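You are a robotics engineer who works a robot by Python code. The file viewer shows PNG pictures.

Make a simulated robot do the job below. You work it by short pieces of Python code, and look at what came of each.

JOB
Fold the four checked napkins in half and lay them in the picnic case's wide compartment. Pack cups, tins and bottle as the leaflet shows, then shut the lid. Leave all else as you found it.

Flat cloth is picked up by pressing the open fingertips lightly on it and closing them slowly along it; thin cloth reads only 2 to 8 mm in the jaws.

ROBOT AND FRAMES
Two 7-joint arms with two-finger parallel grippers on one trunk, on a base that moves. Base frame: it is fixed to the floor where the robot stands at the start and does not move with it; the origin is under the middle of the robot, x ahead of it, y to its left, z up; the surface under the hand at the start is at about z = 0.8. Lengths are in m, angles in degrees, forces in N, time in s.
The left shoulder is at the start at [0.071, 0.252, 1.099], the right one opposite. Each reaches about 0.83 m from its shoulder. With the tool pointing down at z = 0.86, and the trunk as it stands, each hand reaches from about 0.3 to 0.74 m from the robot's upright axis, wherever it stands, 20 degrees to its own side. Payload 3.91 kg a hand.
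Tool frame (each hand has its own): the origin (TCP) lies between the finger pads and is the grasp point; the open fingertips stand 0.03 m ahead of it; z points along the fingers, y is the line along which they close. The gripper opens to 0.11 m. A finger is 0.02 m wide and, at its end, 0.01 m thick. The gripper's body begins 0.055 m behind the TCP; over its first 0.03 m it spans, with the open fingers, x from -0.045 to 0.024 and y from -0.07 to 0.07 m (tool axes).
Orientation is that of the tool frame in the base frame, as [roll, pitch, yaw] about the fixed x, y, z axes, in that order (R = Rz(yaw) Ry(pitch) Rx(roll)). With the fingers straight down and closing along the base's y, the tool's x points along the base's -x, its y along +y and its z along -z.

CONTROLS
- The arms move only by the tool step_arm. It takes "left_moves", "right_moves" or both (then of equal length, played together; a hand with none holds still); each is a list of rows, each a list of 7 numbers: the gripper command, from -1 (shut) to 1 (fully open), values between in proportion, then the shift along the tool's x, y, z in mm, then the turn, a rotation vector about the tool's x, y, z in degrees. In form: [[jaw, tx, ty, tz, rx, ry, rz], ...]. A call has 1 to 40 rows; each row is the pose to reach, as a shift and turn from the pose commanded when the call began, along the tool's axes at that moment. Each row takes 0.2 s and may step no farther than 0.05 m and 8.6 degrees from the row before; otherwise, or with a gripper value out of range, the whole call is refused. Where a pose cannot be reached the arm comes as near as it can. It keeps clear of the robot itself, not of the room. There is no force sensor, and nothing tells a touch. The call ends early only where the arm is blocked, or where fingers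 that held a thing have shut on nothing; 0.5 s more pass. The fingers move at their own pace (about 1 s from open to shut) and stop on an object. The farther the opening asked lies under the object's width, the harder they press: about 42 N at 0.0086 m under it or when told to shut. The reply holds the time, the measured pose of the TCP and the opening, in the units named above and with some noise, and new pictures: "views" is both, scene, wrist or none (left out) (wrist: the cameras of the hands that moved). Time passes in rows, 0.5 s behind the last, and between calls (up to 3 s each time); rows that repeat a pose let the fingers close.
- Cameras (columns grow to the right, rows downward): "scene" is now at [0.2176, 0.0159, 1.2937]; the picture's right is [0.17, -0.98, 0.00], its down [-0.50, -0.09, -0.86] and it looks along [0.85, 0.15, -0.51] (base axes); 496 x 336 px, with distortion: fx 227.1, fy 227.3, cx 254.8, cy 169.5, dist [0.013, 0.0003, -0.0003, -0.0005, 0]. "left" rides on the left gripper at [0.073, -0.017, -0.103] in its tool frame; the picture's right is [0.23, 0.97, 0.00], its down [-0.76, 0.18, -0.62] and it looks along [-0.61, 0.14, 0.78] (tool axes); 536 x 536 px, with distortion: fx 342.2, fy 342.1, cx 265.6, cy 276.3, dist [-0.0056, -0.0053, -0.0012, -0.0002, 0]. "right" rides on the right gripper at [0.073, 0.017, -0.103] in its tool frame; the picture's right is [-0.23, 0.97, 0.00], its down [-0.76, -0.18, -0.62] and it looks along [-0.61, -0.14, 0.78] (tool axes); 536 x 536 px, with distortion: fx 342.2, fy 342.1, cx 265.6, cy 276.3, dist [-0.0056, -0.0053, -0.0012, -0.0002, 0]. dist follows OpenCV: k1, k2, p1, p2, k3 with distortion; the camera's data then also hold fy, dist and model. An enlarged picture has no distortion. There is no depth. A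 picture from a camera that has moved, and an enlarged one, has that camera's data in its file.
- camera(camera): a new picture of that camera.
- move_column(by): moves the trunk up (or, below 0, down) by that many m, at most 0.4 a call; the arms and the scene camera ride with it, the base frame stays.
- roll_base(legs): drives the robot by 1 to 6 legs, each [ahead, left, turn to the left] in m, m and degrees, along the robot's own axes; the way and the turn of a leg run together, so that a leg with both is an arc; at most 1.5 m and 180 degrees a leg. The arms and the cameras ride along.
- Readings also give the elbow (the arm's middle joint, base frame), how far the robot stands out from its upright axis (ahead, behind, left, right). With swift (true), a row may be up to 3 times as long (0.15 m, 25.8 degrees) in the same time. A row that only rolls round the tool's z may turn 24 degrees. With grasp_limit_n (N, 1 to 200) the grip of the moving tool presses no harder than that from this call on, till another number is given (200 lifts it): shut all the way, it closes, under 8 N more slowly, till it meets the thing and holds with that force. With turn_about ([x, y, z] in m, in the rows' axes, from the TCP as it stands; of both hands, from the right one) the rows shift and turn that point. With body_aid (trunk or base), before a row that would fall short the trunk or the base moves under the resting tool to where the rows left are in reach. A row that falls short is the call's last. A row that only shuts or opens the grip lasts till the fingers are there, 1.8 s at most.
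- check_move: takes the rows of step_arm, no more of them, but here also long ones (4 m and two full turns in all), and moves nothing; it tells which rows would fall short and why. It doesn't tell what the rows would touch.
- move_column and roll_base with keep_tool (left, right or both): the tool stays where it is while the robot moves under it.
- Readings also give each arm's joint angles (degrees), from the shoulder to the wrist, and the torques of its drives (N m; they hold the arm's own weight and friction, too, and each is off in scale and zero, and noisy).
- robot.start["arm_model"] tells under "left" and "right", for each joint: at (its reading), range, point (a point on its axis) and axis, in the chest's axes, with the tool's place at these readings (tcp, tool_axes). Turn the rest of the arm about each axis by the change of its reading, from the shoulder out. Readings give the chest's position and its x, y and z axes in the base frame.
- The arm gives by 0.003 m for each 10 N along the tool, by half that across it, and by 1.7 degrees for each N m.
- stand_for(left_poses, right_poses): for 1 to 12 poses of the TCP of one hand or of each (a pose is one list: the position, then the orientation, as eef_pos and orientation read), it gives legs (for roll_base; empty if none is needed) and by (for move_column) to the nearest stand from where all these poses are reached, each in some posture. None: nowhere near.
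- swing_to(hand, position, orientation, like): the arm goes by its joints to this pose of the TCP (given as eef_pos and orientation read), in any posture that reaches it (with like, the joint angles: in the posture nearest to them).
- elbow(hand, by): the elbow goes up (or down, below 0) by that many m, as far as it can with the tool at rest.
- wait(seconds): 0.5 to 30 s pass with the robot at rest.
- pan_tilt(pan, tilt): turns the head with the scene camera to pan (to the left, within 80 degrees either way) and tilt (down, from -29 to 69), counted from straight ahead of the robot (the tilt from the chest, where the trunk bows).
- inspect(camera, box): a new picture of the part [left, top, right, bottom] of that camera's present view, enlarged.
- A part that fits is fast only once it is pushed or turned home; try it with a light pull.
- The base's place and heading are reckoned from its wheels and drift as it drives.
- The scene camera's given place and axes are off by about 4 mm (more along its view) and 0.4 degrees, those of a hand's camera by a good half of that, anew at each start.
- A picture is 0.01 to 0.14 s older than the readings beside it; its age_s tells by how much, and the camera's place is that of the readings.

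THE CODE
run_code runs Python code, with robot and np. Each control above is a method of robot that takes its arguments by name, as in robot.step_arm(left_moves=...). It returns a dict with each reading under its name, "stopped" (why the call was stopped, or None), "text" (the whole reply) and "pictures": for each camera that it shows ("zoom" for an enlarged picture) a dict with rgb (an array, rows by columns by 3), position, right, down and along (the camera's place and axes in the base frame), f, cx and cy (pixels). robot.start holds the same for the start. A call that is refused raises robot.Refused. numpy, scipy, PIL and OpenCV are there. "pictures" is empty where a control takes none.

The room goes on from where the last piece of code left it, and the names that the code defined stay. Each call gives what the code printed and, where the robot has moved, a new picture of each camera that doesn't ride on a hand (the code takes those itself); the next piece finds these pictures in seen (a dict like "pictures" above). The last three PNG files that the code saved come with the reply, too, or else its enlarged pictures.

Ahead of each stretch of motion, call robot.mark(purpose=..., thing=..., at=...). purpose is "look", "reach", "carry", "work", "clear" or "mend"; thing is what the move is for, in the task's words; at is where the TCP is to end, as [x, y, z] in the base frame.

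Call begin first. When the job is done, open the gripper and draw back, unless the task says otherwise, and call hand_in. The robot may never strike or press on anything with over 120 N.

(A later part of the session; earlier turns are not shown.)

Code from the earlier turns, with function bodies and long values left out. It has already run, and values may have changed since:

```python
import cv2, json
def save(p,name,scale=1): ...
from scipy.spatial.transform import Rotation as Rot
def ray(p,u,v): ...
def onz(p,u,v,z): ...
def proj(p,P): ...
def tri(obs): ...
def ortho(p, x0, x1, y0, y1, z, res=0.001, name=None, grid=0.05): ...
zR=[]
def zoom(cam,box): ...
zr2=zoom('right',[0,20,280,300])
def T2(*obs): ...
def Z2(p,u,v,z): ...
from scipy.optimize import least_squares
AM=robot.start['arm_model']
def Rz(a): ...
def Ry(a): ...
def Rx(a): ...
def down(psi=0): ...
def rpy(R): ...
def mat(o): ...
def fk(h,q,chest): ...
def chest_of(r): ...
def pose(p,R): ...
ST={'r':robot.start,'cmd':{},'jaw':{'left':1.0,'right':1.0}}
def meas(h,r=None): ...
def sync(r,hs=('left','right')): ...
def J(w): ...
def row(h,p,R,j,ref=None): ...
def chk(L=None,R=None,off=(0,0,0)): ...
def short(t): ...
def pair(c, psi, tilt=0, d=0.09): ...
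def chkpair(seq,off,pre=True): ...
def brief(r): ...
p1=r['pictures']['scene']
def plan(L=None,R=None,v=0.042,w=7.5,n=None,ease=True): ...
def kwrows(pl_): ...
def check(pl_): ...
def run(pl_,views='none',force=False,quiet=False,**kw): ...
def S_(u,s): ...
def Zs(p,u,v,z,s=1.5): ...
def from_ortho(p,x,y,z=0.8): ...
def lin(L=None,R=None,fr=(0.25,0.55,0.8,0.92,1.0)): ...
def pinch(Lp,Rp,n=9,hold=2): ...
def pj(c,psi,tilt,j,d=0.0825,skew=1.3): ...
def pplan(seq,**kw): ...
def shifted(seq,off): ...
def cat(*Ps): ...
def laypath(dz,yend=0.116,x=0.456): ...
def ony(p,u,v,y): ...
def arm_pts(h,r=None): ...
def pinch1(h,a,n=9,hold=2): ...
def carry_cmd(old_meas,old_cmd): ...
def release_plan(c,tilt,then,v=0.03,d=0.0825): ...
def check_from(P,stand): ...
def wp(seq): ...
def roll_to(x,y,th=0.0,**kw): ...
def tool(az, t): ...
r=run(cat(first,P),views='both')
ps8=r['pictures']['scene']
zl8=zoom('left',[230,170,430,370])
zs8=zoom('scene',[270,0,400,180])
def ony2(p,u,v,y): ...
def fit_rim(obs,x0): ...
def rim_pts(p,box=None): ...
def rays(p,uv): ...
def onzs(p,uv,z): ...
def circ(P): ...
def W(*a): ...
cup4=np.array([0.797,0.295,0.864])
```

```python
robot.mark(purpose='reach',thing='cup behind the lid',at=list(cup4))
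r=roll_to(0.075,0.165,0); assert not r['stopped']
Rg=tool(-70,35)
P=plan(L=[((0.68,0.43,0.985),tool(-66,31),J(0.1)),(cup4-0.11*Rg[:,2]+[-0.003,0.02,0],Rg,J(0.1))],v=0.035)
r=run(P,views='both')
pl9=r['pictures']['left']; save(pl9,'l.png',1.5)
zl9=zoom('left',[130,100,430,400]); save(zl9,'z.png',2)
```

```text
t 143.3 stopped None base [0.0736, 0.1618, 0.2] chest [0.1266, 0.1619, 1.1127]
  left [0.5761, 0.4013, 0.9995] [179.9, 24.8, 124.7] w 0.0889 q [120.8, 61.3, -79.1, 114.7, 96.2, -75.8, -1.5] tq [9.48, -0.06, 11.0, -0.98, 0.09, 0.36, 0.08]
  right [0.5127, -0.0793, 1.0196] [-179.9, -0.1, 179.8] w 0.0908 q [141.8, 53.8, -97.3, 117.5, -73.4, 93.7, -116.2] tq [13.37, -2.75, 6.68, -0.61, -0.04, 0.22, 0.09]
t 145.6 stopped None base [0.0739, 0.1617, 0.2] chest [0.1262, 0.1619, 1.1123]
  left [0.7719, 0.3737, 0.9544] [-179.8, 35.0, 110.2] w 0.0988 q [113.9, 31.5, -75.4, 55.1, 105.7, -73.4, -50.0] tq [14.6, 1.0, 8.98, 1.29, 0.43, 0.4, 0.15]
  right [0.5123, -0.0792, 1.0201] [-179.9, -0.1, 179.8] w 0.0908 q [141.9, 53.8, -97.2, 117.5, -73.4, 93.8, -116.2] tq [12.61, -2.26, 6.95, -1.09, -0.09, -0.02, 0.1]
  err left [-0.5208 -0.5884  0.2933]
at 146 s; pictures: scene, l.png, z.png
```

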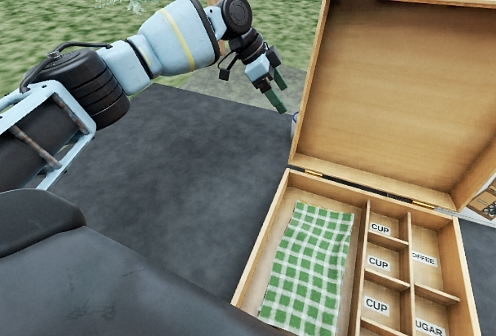

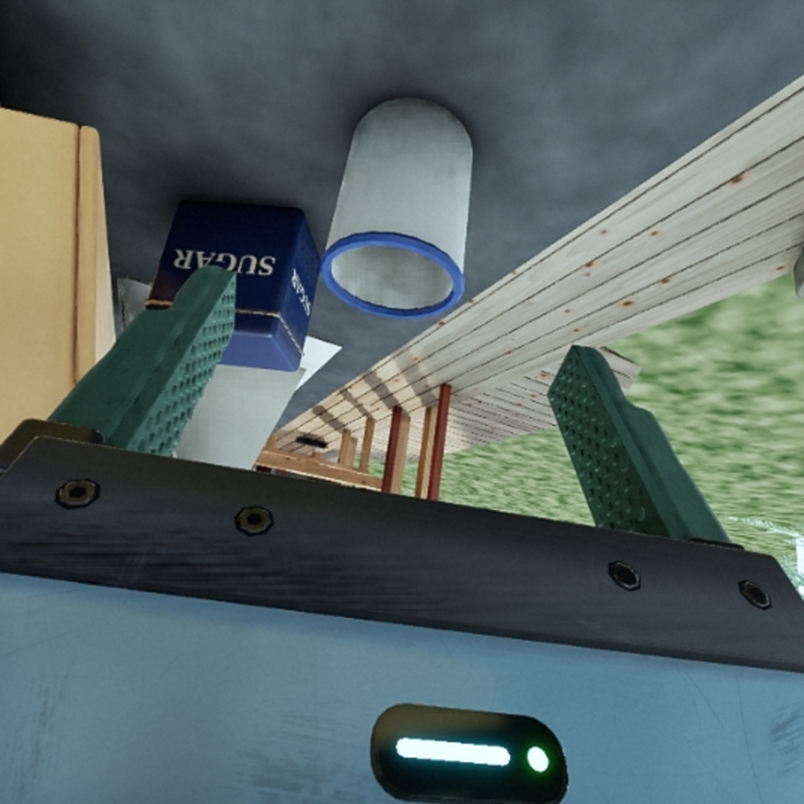

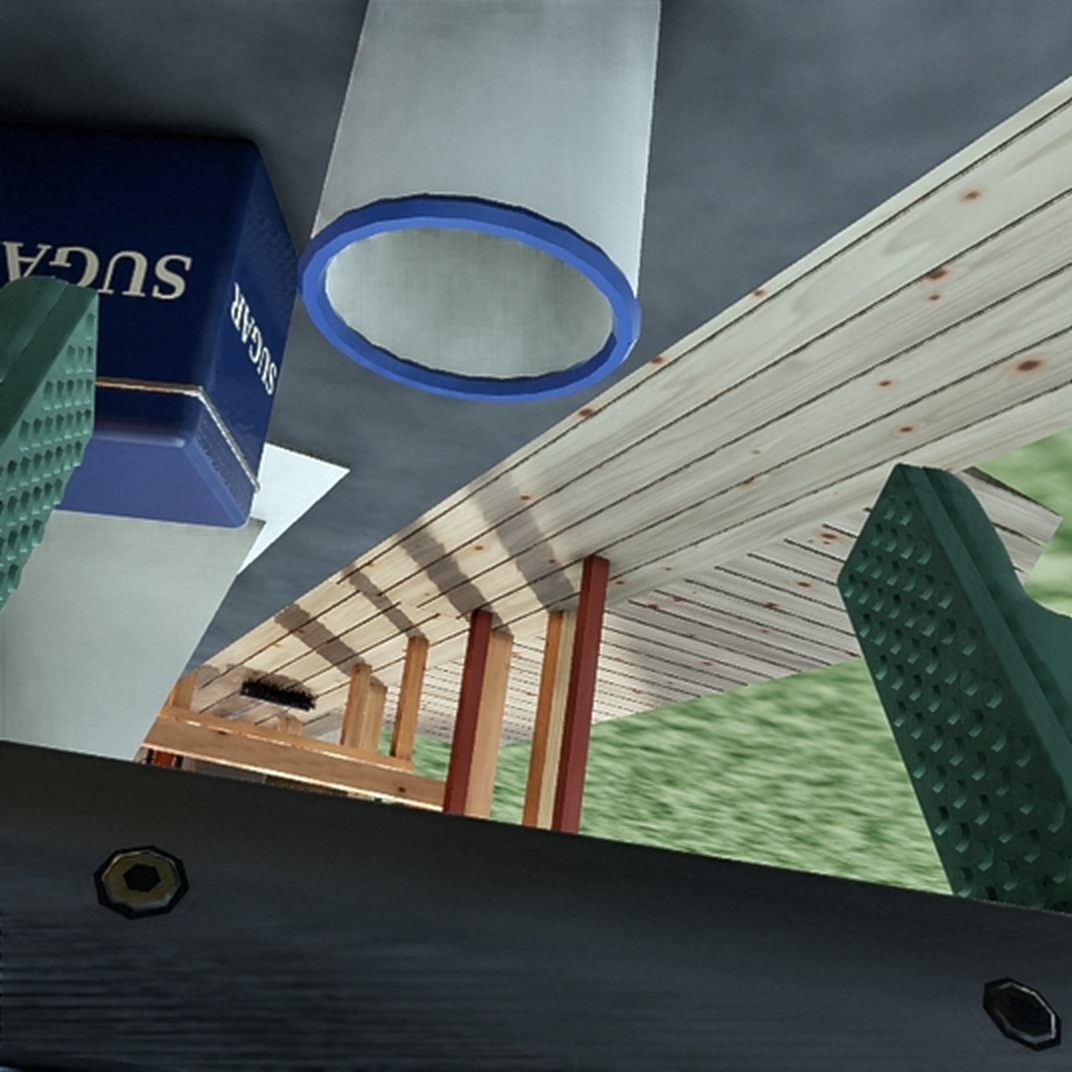

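```python
zl9b=zoom('left',[40,50,330,340]); save(zl9b,'z.png',2)
pts=rim_pts(zl9,[148,90,325,205])
for z in(0.872,0.876,0.88,0.884): print(z,circ(onzs(zl9,pts,z)))
print(pl9['position'])
A=Zs(pl9,181,201,0.803); B=Zs(pl9,303,208,0.803); print('tin bottom',A,B,np.linalg.norm(A-B),np.degrees(np.arctan2(*(B-A)[1::-1])))
for z in(0.87,0.875,0.88,0.885):
    print(z,Z2(zl9,183,442,z),Z2(zl9,243,527,z))
print('cup base near',Zs(pl9,412,97,0.803))
print('lid',[ony(pl9,S_(u,1.5),S_(v,1.5),0.275) for u,v in((97,128),(115,340),(0,107))])
```

```text
0.872 [0.8032 0.2914 0.0306]
0.876 [0.8004 0.2974 0.0296]
0.88 [0.7976 0.3033 0.0286]
0.884 [0.7948 0.3093 0.0277]
[0.7147 0.4782 0.9977]
tin bottom [0.7108 0.1767 0.803 ] [0.7727 0.2208 0.803 ] 0.07602445953273103 35.46411581549514
0.87 [0.7796 0.1836 0.87  ] [0.8129 0.1375 0.87  ]
0.875 [0.7771 0.1952 0.875 ] [0.809  0.1508 0.875 ]
0.88 [0.7745 0.2067 0.88  ] [0.8052 0.1641 0.88  ]
0.885 [0.772  0.2182 0.885 ] [0.8013 0.1775 0.885 ]
cup base near [0.7847 0.3218 0.803 ]
lid [array([0.6772, 0.275 , 0.8513]), array([0.7051, 0.275 , 0.9313]), array([0.6485, 0.275 , 0.8603])]
at 146 s; pictures: z.png
```

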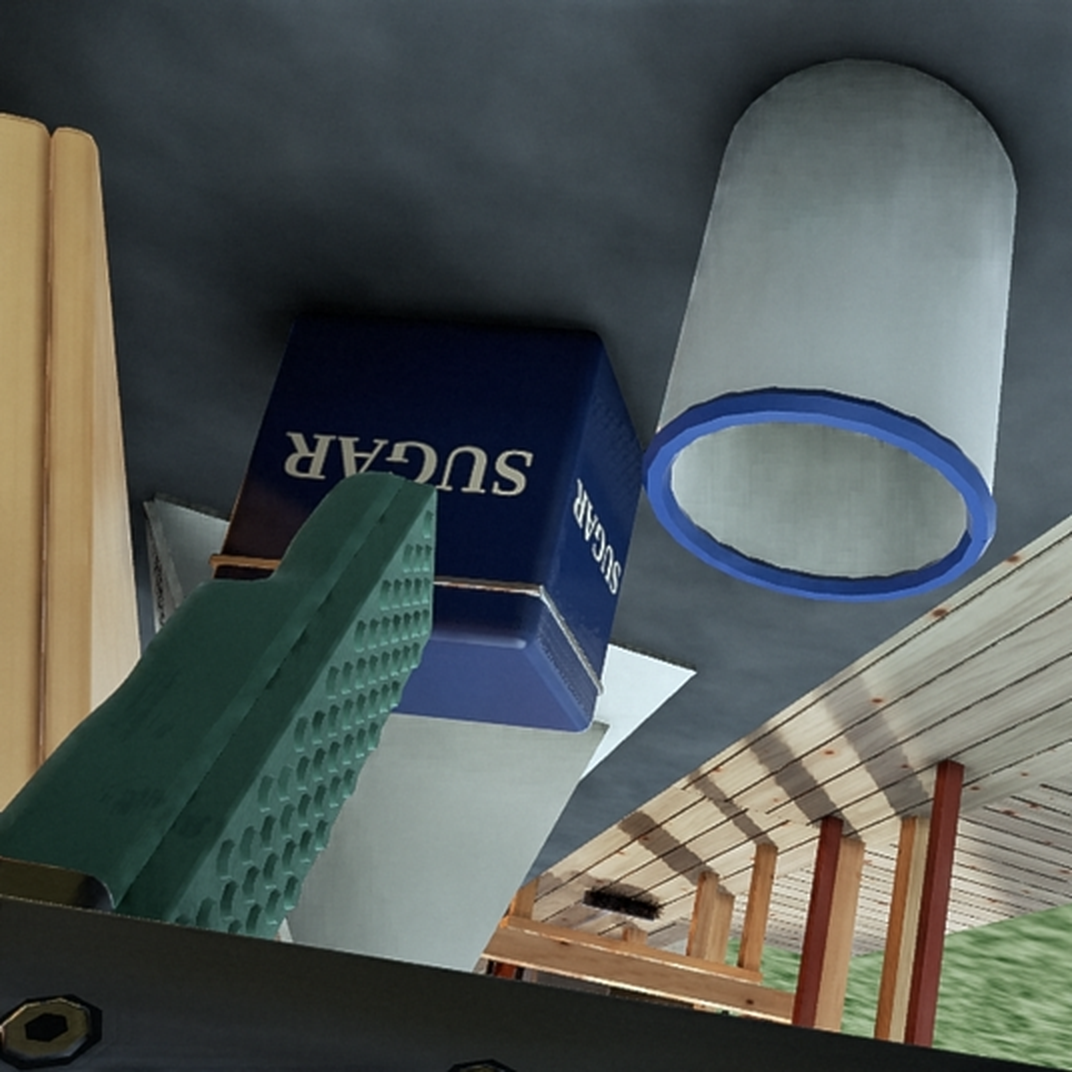

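```python
cup4=np.array([0.7995,0.298,0.876])
r=run(plan(L=[(cup4-0.045*Rg[:,2],Rg,J(0.09)),(cup4,Rg,J(0.085))],v=0.025),views='wrist')
save(r['pictures']['left'],'l.png',1.3); pl10=r['pictures']['left']
pts=rim_pts(pl10,[150,120,400,330])
for z in(0.872,0.876,0.88): print(z,circ(onzs(pl10,pts,z)))
```

```text
t 147.3 stopped None base [0.0739, 0.1617, 0.2] chest [0.1262, 0.1619, 1.1128]
  left [0.7988, 0.2978, 0.8761] [180.0, 34.9, 110.0] w 0.0859 q [109.1, 17.1, -77.8, 39.4, 104.7, -66.0, -55.2] tq [15.69, 0.88, 7.37, 1.5, 0.4, 0.32, 0.17]
  right [0.5124, -0.0793, 1.02] [-179.9, -0.1, 179.8] w 0.0908 q [141.8, 53.8, -97.3, 117.5, -73.4, 93.7, -116.2] tq [12.13, -2.78, 7.23, -0.77, -0.09, 0.06, 0.1]
  err left [-0.7 -0.2  0.1]
0.872 [0.942  0.2159 0.1621]
0.876 [0.9249 0.2317 0.1483]
0.88 [0.9079 0.2475 0.1344]
at 147 s; pictures: scene, l.png
```

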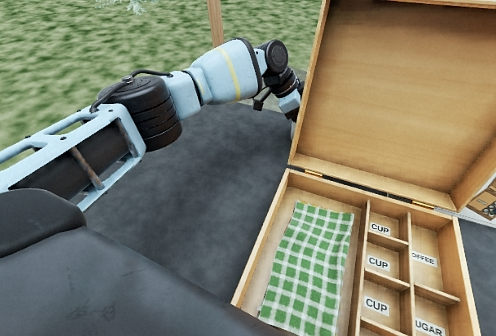

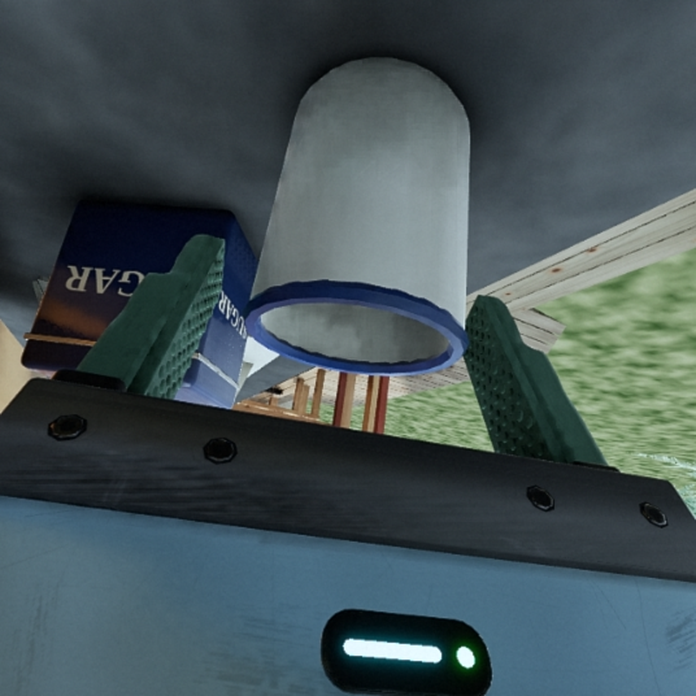

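```python
pts10=np.array([(253,320),(300,292),(350,291),(410,305),(460,340),(430,365),(350,365),(290,349)])/1.3
for z in(0.872,0.876,0.88): print(z,circ(onzs(pl10,pts10,z)))
print(proj(pl10,[[0.7988,0.2978,0.8761]])*1.3)
```

```text
0.872 [0.8051 0.2903 0.0313]
0.876 [0.7997 0.2998 0.0286]
0.88 [0.7943 0.3093 0.026 ]
[[349.7037 338.23  ]]
at 147 s; pictures: none, as the robot has not moved
```

```python
def grip(h,j,n=1,**kw):
    p,R=ST['cmd'][h]; return run({h:[(p,R,j)]*n},**kw)
r=grip('left',-1,grasp_limit_n=15)
assert 0.055<r['left_width']<0.068
robot.mark(purpose='carry',thing='cup',at=[0.575,0.042,0.885])
P=plan(L=[(cup4+[-0.005,0.025,0.035],Rg,-1),((0.74,0.39,0.96),tool(-62,35),-1),((0.58,0.36,0.985),tool(-30,35),-1),((0.52,0.17,0.985),tool(-5,35),-1),((0.555,0.045,0.965),tool(2.5,35),-1)],v=0.04)
r=run(P,views='both')
pl11=r['pictures']['left']; ps11=r['pictures']['scene']; save(pl11,'l.png',1.5)
ortho(pl11,0.42,0.68,-0.08,0.16,0.845,name='o1.png',res=0.0003,grid=0.02)
```

```text
t 149.8 stopped None base [0.0739, 0.1617, 0.2] chest [0.1262, 0.1619, 1.1128]
  left [0.7989, 0.2982, 0.8762] [180.0, 34.9, 110.0] w 0.0608 q [109.1, 17.1, -77.8, 39.4, 104.7, -66.0, -55.2] tq [15.28, 0.21, 7.54, 1.16, 0.53, 0.19, 0.06]
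  right [0.5124, -0.0793, 1.02] [-179.9, -0.1, 179.8] w 0.0908 q [141.8, 53.8, -97.3, 117.5, -73.4, 93.7, -116.2] tq [12.81, -2.86, 6.59, -0.53, -0.07, 0.14, 0.11]
  err left [-0.6  0.2  0.2]
t 154.0 stopped None base [0.0739, 0.1617, 0.2] chest [0.1264, 0.1618, 1.1132]
  left [0.5543, 0.0443, 0.9651] [-179.8, 35.2, -177.3] w 0.0608 q [122.0, -6.4, -89.3, 93.9, 57.9, -97.4, 100.5] tq [11.42, 1.07, 11.62, -0.24, -0.85, -0.04, 0.11]
  right [0.5125, -0.0793, 1.0199] [-179.9, -0.1, 179.8] w 0.0908 q [141.7, 53.8, -97.3, 117.5, -73.5, 93.6, -116.2] tq [13.17, -2.44, 7.0, -0.85, -0.01, 0.1, 0.06]
  err left [-0.7 -0.7  0.1]
at 154 s; pictures: scene, l.png, o1.png
```

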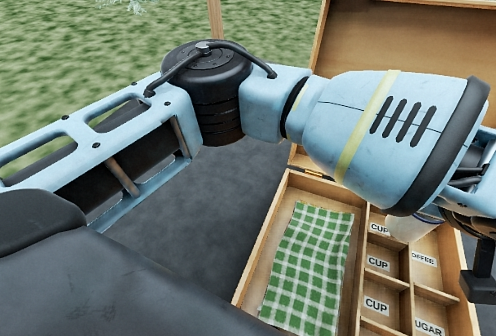

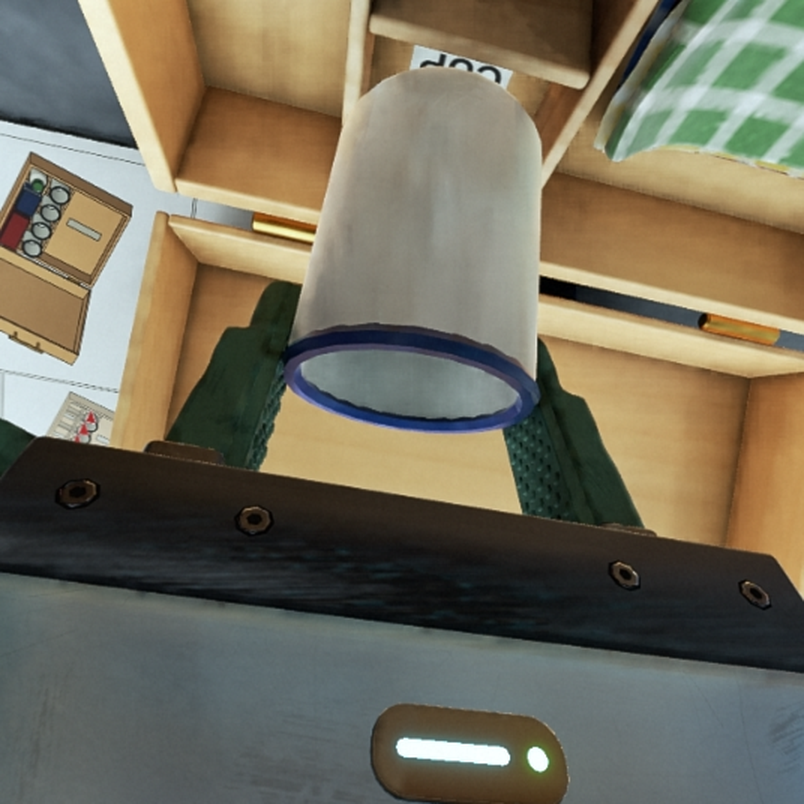

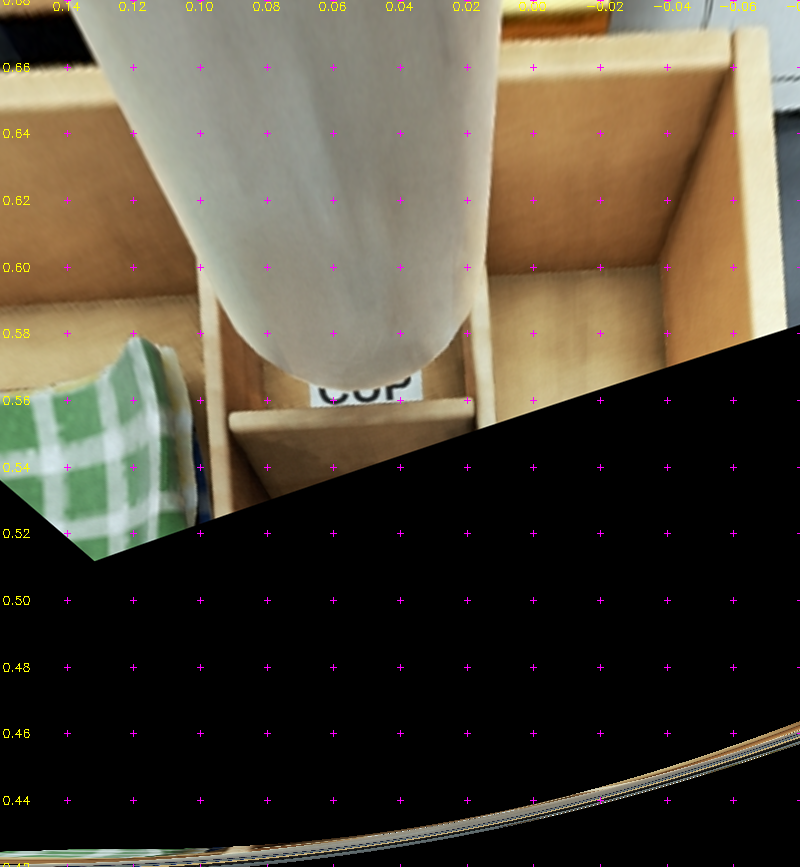

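```python
Rp_=tool(2.5,35)
P=plan(L=[((0.586,0.054,0.955),Rp_,-1),((0.591,0.0555,0.935),Rp_,-1),((0.591,0.0555,0.905),Rp_,-1)],
       R=[((0.51,-0.12,1.02),down(0),J(0.09)),((0.505,-0.15,1.02),down(0),J(0.09)),((0.50,-0.18,1.02),down(0),J(0.09))],v=0.02)
r=run(P,views='both'); save(r['pictures']['left'],'l.png',1.3)
save(zoom('scene',[340,170,460,290]),'z.png',2)
```

```text
t 156.1 stopped None base [0.0739, 0.1617, 0.2] chest [0.1263, 0.1619, 1.1123]
  left [0.5906, 0.0554, 0.9053] [-179.8, 35.2, -177.4] w 0.0608 q [116.9, -4.5, -94.4, 89.4, 52.4, -90.0, 97.8] tq [12.09, -0.49, 11.64, -0.04, -0.67, -0.15, 0.13]
  right [0.5, -0.1798, 1.0206] [-179.9, -0.1, 179.8] w 0.0908 q [141.2, 69.2, -95.6, 117.8, -76.3, 99.5, -130.3] tq [10.53, -3.6, 6.4, -1.15, -0.1, 0.13, 0.06]
  err left [-0.4 -0.1  0.3]
  err right [0.  0.2 0.6]
at 156 s; pictures: scene, l.png, z.png
```

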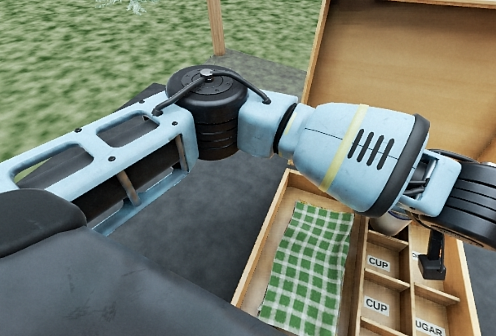

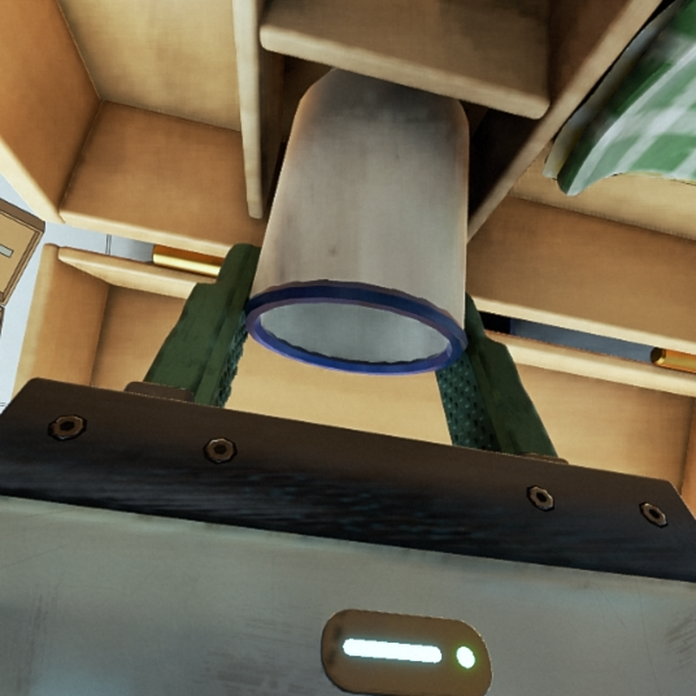

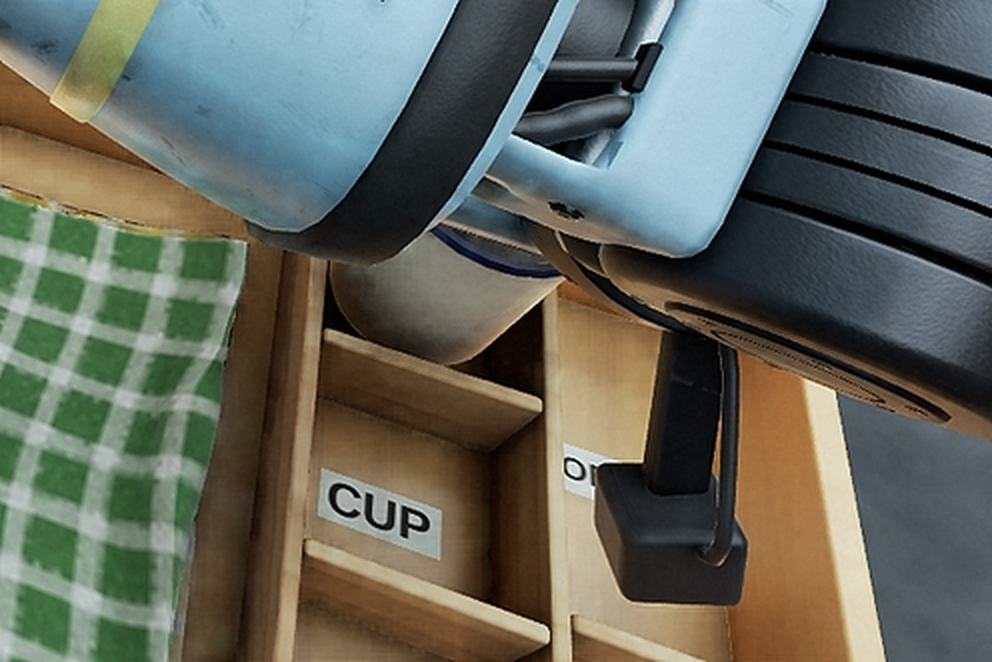

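```python
r=run(lin(L=((0.591,0.0555,0.886),Rp_,-1),fr=(0.35,0.65,0.87,1.0)),views='wrist'); save(r['pictures']['left'],'l.png',1.3)
tin=np.array([0.758,0.177]); ua=np.array([np.cos(np.radians(35.5)),np.sin(np.radians(35.5)),0])
for t in(30,40,50):
    Rt=tool(-144.5,t); g=np.r_[tin,0.875]+0.012*ua
    ps=[pose(g,Rt),pose(g-0.06*Rt[:,2],Rt),pose(g+[0.02,0.16,0.02],Rt)]
    print(t,robot.stand_for(left_poses=ps)['text'])
```

```text
t 157.1 stopped None base [0.0739, 0.1617, 0.2] chest [0.126, 0.1619, 1.1124]
  left [0.5911, 0.0554, 0.8882] [-179.8, 35.3, -177.5] w 0.0608 q [115.1, -4.7, -95.7, 88.7, 50.6, -89.0, 98.2] tq [10.47, -0.54, 9.1, -0.19, -0.33, 0.07, 0.19]
  right [0.4997, -0.18, 1.0207] [-179.8, -0.1, 179.8] w 0.0908 q [141.2, 69.2, -95.6, 117.8, -76.3, 99.6, -130.3] tq [10.58, -4.32, 6.62, -1.07, -0.1, 0.01, 0.12]
  err left [ 0.1 -0.1  2.2]
30 legs: [[0.075, -0.15, 0.0], [0.0, 0.0, -30.0]]
by: 0.0
40 legs: [[1.125, 0.0, 0.0]]
by: 0.1
50 legs: [[1.125, 0.0, 0.0]]
by: 0.1
at 157 s; pictures: scene, l.png
```

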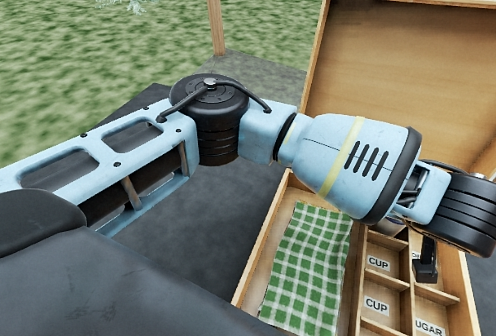

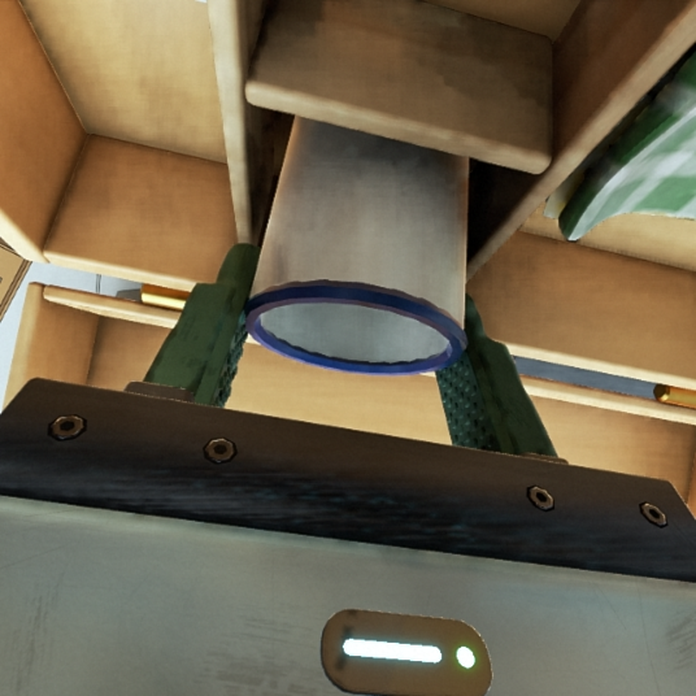

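```python
print(ST['r']['chest axes'],ST['r']['chest position'],ST['r']['trunk travel left (down, up)'])
ps=seen['scene']
zs=zoom('scene',[240,0,400,200]); save(zs,'z1.png',2)
zl=zoom('left',[0,100,536,400]); save(zl,'z2.png',2)
save(pl10,'z3.png',2)
```

```text
[[0.8698, 0.0025, -0.4934], [-0.0029, 1.0, 0.0], [0.4934, 0.0015, 0.8698]] [0.126, 0.1619, 1.1124] [-0.367, 0.147]
at 157 s; pictures: z1.png, z2.png, z3.png
```

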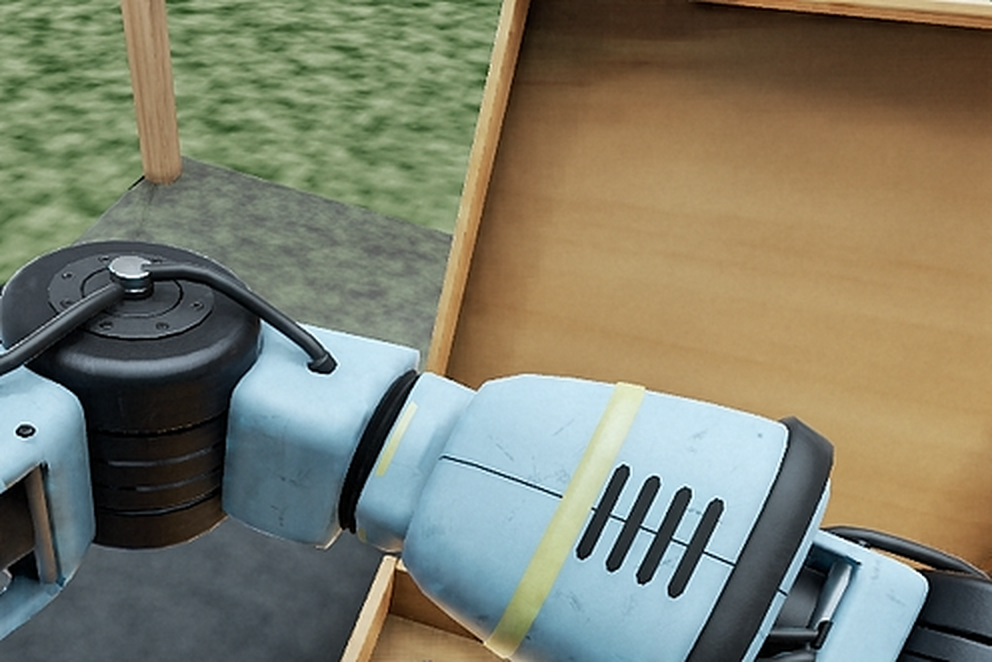

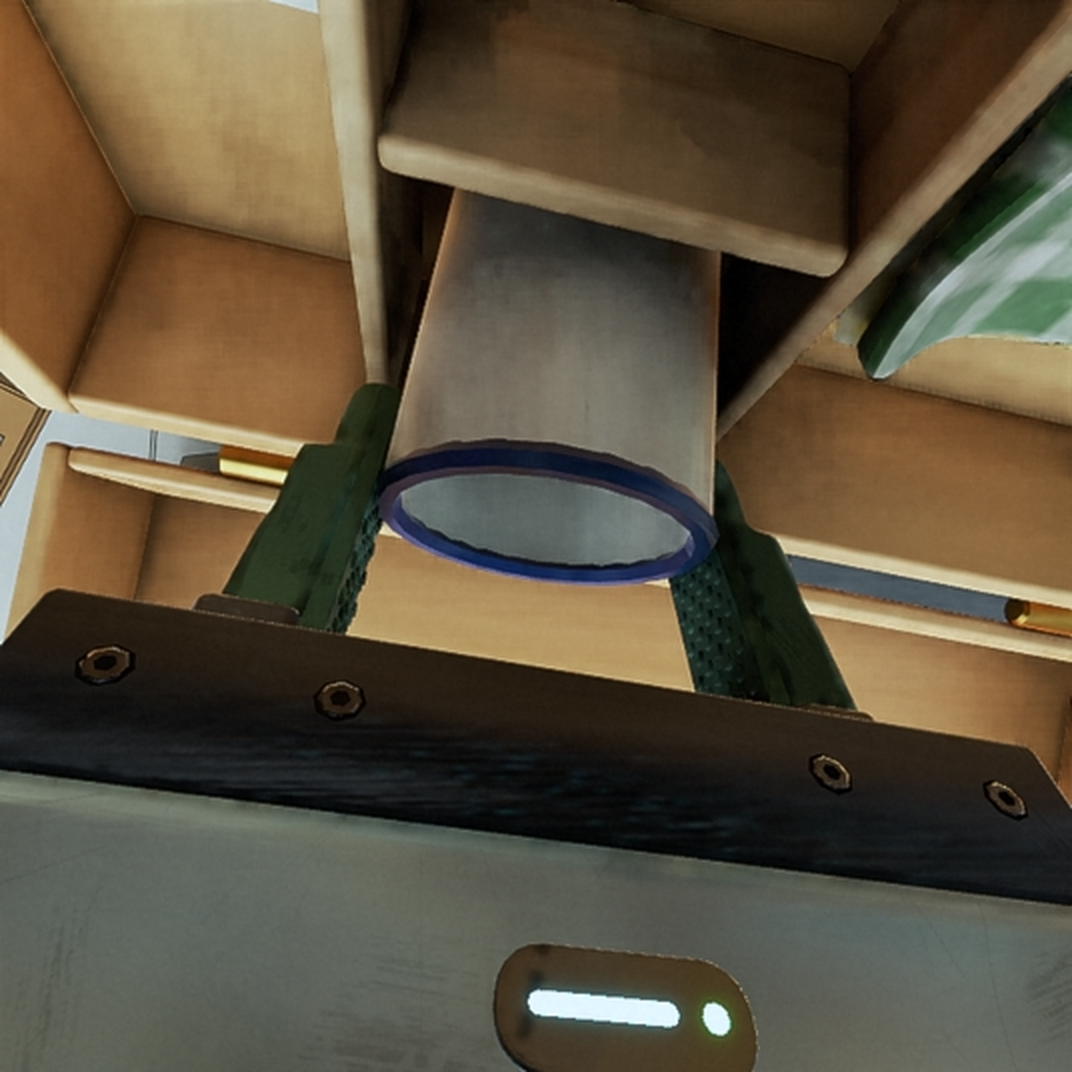

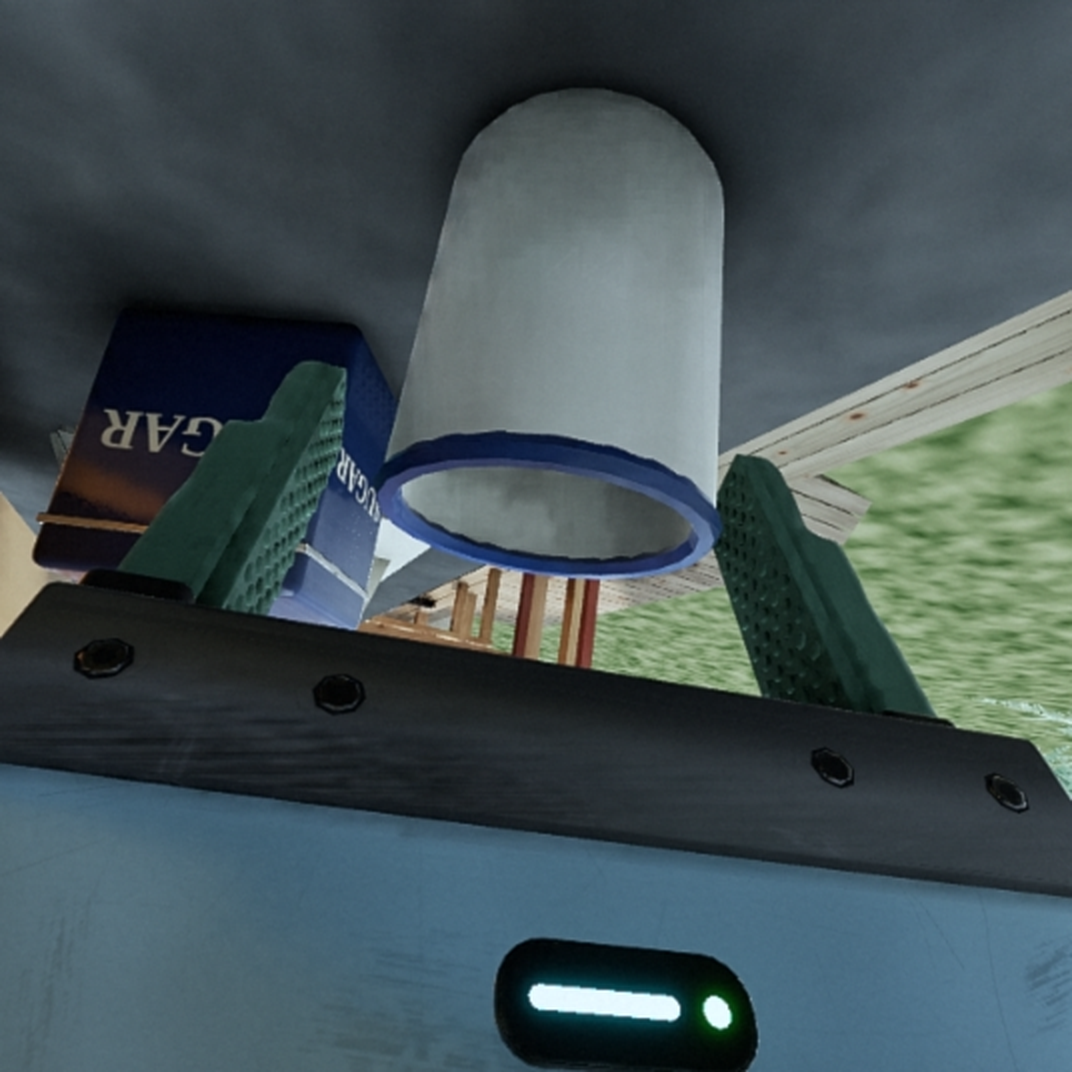

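```python
print('case rear-left top',Z2(zs,386,557,0.865),Z2(zs,386,557,0.868))
for y in (0.275,0.285): print([ony2(zs,u,v,y) for u,v in((428,372),(504,0))], [ony(pl9,S_(u,1.5),S_(v,1.5),y) for u,v in((97,128),(115,340))])
print('tin',T2((pl10,122,310),(zl9b,296,319)),T2((pl10,355,324),(zl9b,598,333)),Z2(pl10,122,310,0.803),Z2(pl10,355,324,0.803))
print('band',T2((pl10,40,517),(zl9b,213,560)),T2((pl10,300,548),(zl9b,541,591)),T2((pl10,368,597),(zl9b,602,690)))
def chest_at(st,z=1.112):
    pit=29.6-(z-1.112)*80; x=0.0525-(z-1.112)*0.35
    return np.array([st[0],st[1],0])+Rz(st[2])@np.array([x,0,z]), Rz(st[2])@Ry(pit)
def ik(h,p,R,chest,q0,wq=0.0005):
    lo,hi=np.array(AM[h]['range']).T
    def res(q):
        pp,RR,_=fk(h,q,chest)
        return np.r_[(pp-p)*100,Rot.from_matrix(RR@R.T).as_rotvec()*20,(q-q0)*wq]
    s=least_squares(res,np.clip(q0,lo+3,hi-3),bounds=(lo+2,hi-2),max_nfev=60)
    return s.x,np.linalg.norm(s.fun[:6])
def box_sd(P,c,R,hs):
    q=np.abs((P-c)@R)-hs
    return np.linalg.norm(np.maximum(q,0),axis=-1)+np.minimum(q.max(-1),0)
LR=Rz(2.7)@Ry(15.6)
LID=(np.array([0.64,0.115,0.868])+LR@np.array([0.032,0,0.158]),LR,np.array([0.032,0.175,0.158]))
def hand_pts(p,R,w,h='left'):
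    out=[]
    g=lambda xs,ys,zs:np.array(np.meshgrid(xs,ys,zs)).reshape(3,-1).T
    body=g([-0.025,0,0.024],np.linspace(-0.07,0.07,8),[-0.055,-0.08,-0.11])
    blk=g([-0.047],[-0.04,0,0.04],[-0.055,-0.085,-0.12])
    fing=g([-0.01,0.01],[-w/2-0.011,w/2+0.011],[0.03,0.01]); f2=g([-0.012,0.012],[-w/2-0.02,w/2+0.02],[0,-0.05])
    cy=-0.017 if h=='left' else 0.017
    cam=g([0.058,0.095],[cy-0.018,cy+0.018],[-0.09,-0.13])
    return p+np.vstack([body,blk,fing,f2,cam])@R.T
def arm_sph(pts,p,R):
    S,E,Wr=pts[1],pts[3],pts[5]; u=(Wr-E)/np.linalg.norm(Wr-E)
    C=[(S+(E-S)*f,0.055) for f in(0.3,0.6,1.0)]+[(E+u*s,rr) for s,rr in((0.08,0.045),(0.14,0.052),(0.19,0.06),(0.23,0.06),(0.27,0.045))]+[(Wr,0.055),(p-0.14*R[:,2],0.045)]
    return np.array([c for c,_ in C]),np.array([x for _,x in C])
def clear(h,q,chest,w,box=LID):
    p,R,pts=fk(h,q,chest); C,rad=arm_sph(pts,p,R)
    return box_sd(hand_pts(p,R,w,h),*box).min(),(box_sd(C,*box)-rad).min()
q0=np.array([109.1,17.1,-77.8,39.4,104.7,-66.0,-55.2])
print('cup grasp clearance',clear('left',q0,chest_at((0.074,0.162,0.2)),0.085))
import time; t0=time.time()
for az,t in((-144.5,35),(-144.5,45),(-130,35),(-130,45),(-130,55)):
    Rt=tool(az,t); g=np.r_[tin,0.876]+0.012*ua
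    for st in((0.15,0.3,-20),(0.12,0.35,-35),(0.16,0.38,-35),(0.1,0.42,-50),(0.15,0.45,-50)):
        ch=chest_at(st); q,e=ik('left',g,Rt,ch,np.array([109.1,25,-77.8,39.4,100,-90,-100.]))
        print(az,t,st,'err %.3f'%e,np.round(q),np.round(clear('left',q,ch,0.085),3))
print(time.time()-t0)
```

```text
case rear-left top [0.6113 0.2721 0.865 ] [0.6088 0.2715 0.868 ]
[array([0.6547, 0.275 , 0.9905]), array([0.6739, 0.275 , 1.1727])] [array([0.6772, 0.275 , 0.8513]), array([0.7051, 0.275 , 0.9313])]
[array([0.7027, 0.285 , 0.9558]), array([0.7243, 0.285 , 1.1607])] [array([0.679 , 0.285 , 0.8585]), array([0.7056, 0.285 , 0.9346])]
tin (array([0.7097, 0.167 , 0.7986]), [0.0005, 0.0005]) (array([0.7718, 0.2211, 0.8039]), [0.0004, 0.0004]) [0.7106 0.1764 0.803 ] [0.7716 0.22   0.803 ]
band (array([0.7086, 0.1734, 0.8712]), [0.0, 0.0]) (array([0.7716, 0.2223, 0.8734]), [0.0006, 0.0006]) (array([0.8039, 0.176 , 0.8722]), [0.0, 0.0])
cup grasp clearance (np.float64(0.005068262790747564), np.float64(0.04312458542432601))
-144.5 35 (0.15, 0.3, -20) err 0.000 [108.  14. -74.  42. 108. -94. -97.] [ 0.014 -0.023]
-144.5 35 (0.12, 0.35, -35) err 0.000 [106.  32. -73.  51. 110. -91. -91.] [ 0.014 -0.01 ]
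-144.5 35 (0.16, 0.38, -35) err 0.000 [105.  32. -73.  61. 109. -87. -83.] [0.014 0.008]
-144.5 35 (0.1, 0.42, -50) err 0.000 [103.  47. -71.  56. 112. -88. -88.] [ 0.014 -0.002]
-144.5 35 (0.15, 0.45, -50) err 0.000 [102.  47. -72.  67. 111. -83. -79.] [0.014 0.016]
-144.5 45 (0.15, 0.3, -20) err 0.000 [ 107.   10.  -70.   29.  112. -100. -104.] [ 0.013 -0.013]
-144.5 45 (0.12, 0.35, -35) err 0.000 [103.  30. -69.  43. 115. -95. -97.] [0.013 0.003]
-144.5 45 (0.16, 0.38, -35) err 0.000 [102.  31. -69.  55. 116. -89. -89.] [0.013 0.025]
-144.5 45 (0.1, 0.42, -50) err 0.000 [100.  45. -67.  48. 119. -91. -94.] [0.013 0.013]
-144.5 45 (0.15, 0.45, -50) err 0.000 [ 98.  47. -67.  62. 119. -84. -85.] [0.013 0.037]
-130 35 (0.15, 0.3, -20) err 0.000 [106.  21. -74.  56. 107. -84. -79.] [ 0.002 -0.011]
-130 35 (0.12, 0.35, -35) err 0.000 [104.  38. -72.  63. 109. -81. -75.] [ 0.002 -0.004]
-130 35 (0.16, 0.38, -35) err 0.000 [102.  37. -71.  71. 106. -78. -67.] [0.002 0.008]
-130 35 (0.1, 0.42, -50) err 0.000 [102.  53. -72.  67. 112. -77. -72.] [0.002 0.001]
-130 35 (0.15, 0.45, -50) err 0.000 [101.  52. -73.  76. 109. -72. -63.] [0.002 0.015]
-130 45 (0.15, 0.3, -20) err 0.000 [103.  21. -70.  51. 114. -85. -85.] [0.007 0.011]
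-130 45 (0.12, 0.35, -35) err 0.000 [100.  38. -67.  59. 116. -81. -81.] [0.007 0.018]
-130 45 (0.16, 0.38, -35) err 0.000 [ 98.  38. -67.  68. 113. -77. -73.] [0.007 0.03 ]
-130 45 (0.1, 0.42, -50) err 0.000 [ 95.  53. -63.  63. 118. -78. -78.] [0.007 0.023]
-130 45 (0.15, 0.45, -50) err 0.001 [ 92.  52. -62.  74. 114. -72. -69.] [0.007 0.038]
-130 55 (0.15, 0.3, -20) err 0.000 [100.  19. -66.  45. 120. -88. -90.] [0.005 0.028]
-130 55 (0.12, 0.35, -35) err 0.000 [ 96.  37. -63.  54. 123. -83. -87.] [0.005 0.037]
-130 55 (0.16, 0.38, -35) err 0.001 [ 92.  37. -59.  64. 118. -78. -79.] [0.005 0.05 ]
-130 55 (0.1, 0.42, -50) err 0.001 [ 89.  51. -55.  59. 124. -80. -84.] [0.005 0.043]
-130 55 (0.15, 0.45, -50) err 0.001 [ 86.  51. -54.  71. 121. -72. -76.] [0.005 0.058]
1.3687238693237305
at 157 s; pictures: none, as the robot has not moved
```

```python
robot.mark(purpose='clear',thing='cup',at=[0.47,0.45,1.0])
p_=np.array([0.591,0.0555,0.888])
first={'left':[(p_,Rp_,J(0.078))]*2}
ST['jaw']['left']=J(0.078)
P=plan(L=[(p_+[-0.022,0,0.05],Rp_,J(0.08)),((0.52,0.16,0.995),tool(-25,28),J(0.085)),((0.49,0.33,1.0),tool(-80,24),J(0.085)),((0.47,0.45,1.0),tool(-130,22),J(0.085))],v=0.04)
r=run(cat(first,P),views='both')
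pl12=r['pictures']['left']; ps12=r['pictures']['scene']; save(pl12,'l.png',1.8)
zs12=zoom('scene',[230,140,496,336]); save(zs12,'z.png',2)
```

```text
t 162.3 stopped None base [0.0739, 0.1617, 0.2] chest [0.1261, 0.1618, 1.1131]
  left [0.4697, 0.4505, 1.0004] [179.8, 22.2, 49.7] w 0.0847 q [112.6, 66.9, -68.4, 115.9, 116.6, -100.3, -76.4] tq [8.47, 0.94, 9.9, -0.91, 0.47, 0.0, 0.11]
  right [0.4998, -0.1799, 1.0206] [-179.8, -0.1, 179.8] w 0.0908 q [141.1, 69.2, -95.7, 117.9, -76.4, 99.5, -130.3] tq [10.61, -4.66, 6.62, -0.43, -0.06, 0.14, 0.12]
  err left [-0.3  0.5  0.4]
at 162 s; pictures: scene, l.png, z.png
```

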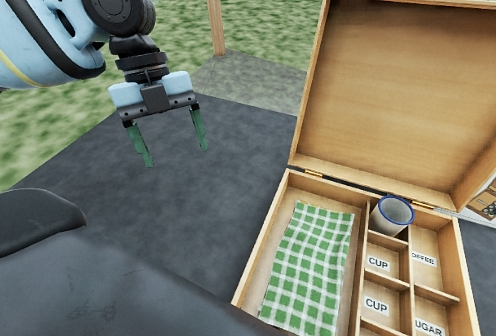

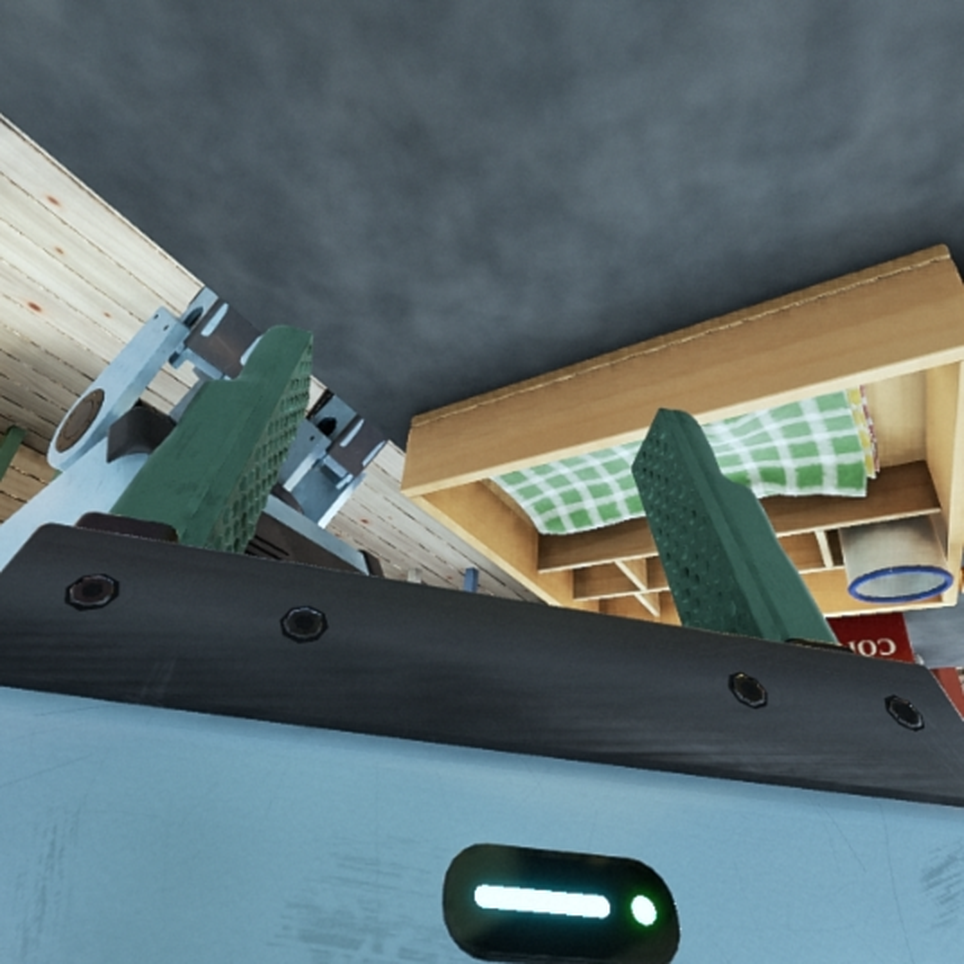

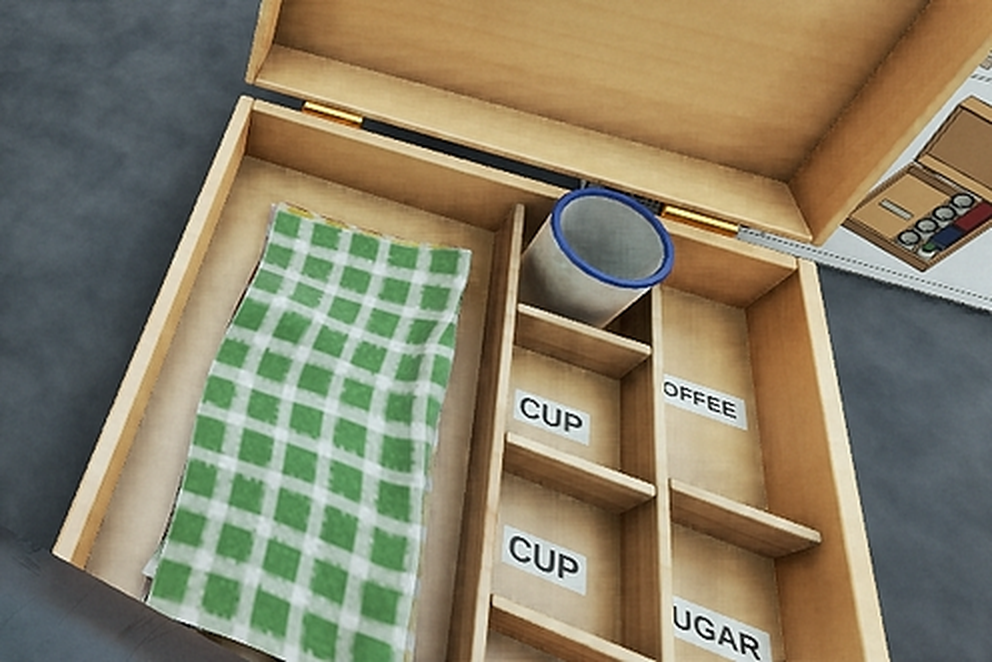

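```python
zk=zoom('left',[0,120,250,370]); save(zk,'z.png',2)
for dy in(0.12,0.15,0.18):
    print(dy,[ (ony(pl12,S_(u,1.8),S_(v,1.8),0.1617+dy)-[0.0739,0,0])[[0,2]] for u,v in((82,420),(162,310),(182,345),(205,288),(220,300))])
print('right leg'); 
for dy in(-0.05,-0.1,-0.15): print(dy,[ (ony(pl12,S_(u,1.8),S_(v,1.8),0.1617+dy)-[0.0739,0,0])[[0,2]] for u,v in((388,442),(325,525),(365,480))])
print('table edge',Zs(pl12,0,113,0.803,1.8),Zs(pl12,205,287,0.803,1.8),Zs(pl12,390,441,0.803,1.8))
print('case left bottom',Zs(pl12,413,417,0.803,1.8),Zs(pl12,946,245,0.803,1.8))
```

```text
0.12 [array([-0.2183,  0.697 ]), array([-0.1561,  0.5546]), array([-0.0805,  0.6383]), array([-0.0837,  0.5513]), array([-0.0441,  0.5879])]
0.15 [array([-0.141 ,  0.7399]), array([-0.086,  0.614]), array([-0.0191,  0.688 ]), array([-0.0219,  0.6111]), array([0.0131, 0.6434])]
0.18 [array([-0.0637,  0.7828]), array([-0.0159,  0.6733]), array([0.0423, 0.7376]), array([0.0398, 0.6708]), array([0.0703, 0.6989])]
right leg
-0.05 [array([0.0731, 0.6896]), array([0.0075, 0.7812]), array([0.051 , 0.7339])]
-0.1 [array([0.0291, 0.6455]), array([-0.0441,  0.7478]), array([0.0045, 0.6949])]
-0.15 [array([-0.0148,  0.6014]), array([-0.0957,  0.7144]), array([-0.042,  0.656])]
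table edge [0.245 0.519 0.803] [0.251  0.4086 0.803 ] [0.2624 0.2409 0.803 ]
case left bottom [0.296  0.2597 0.803 ] [0.6112 0.2766 0.803 ]
at 162 s; pictures: z.png
```

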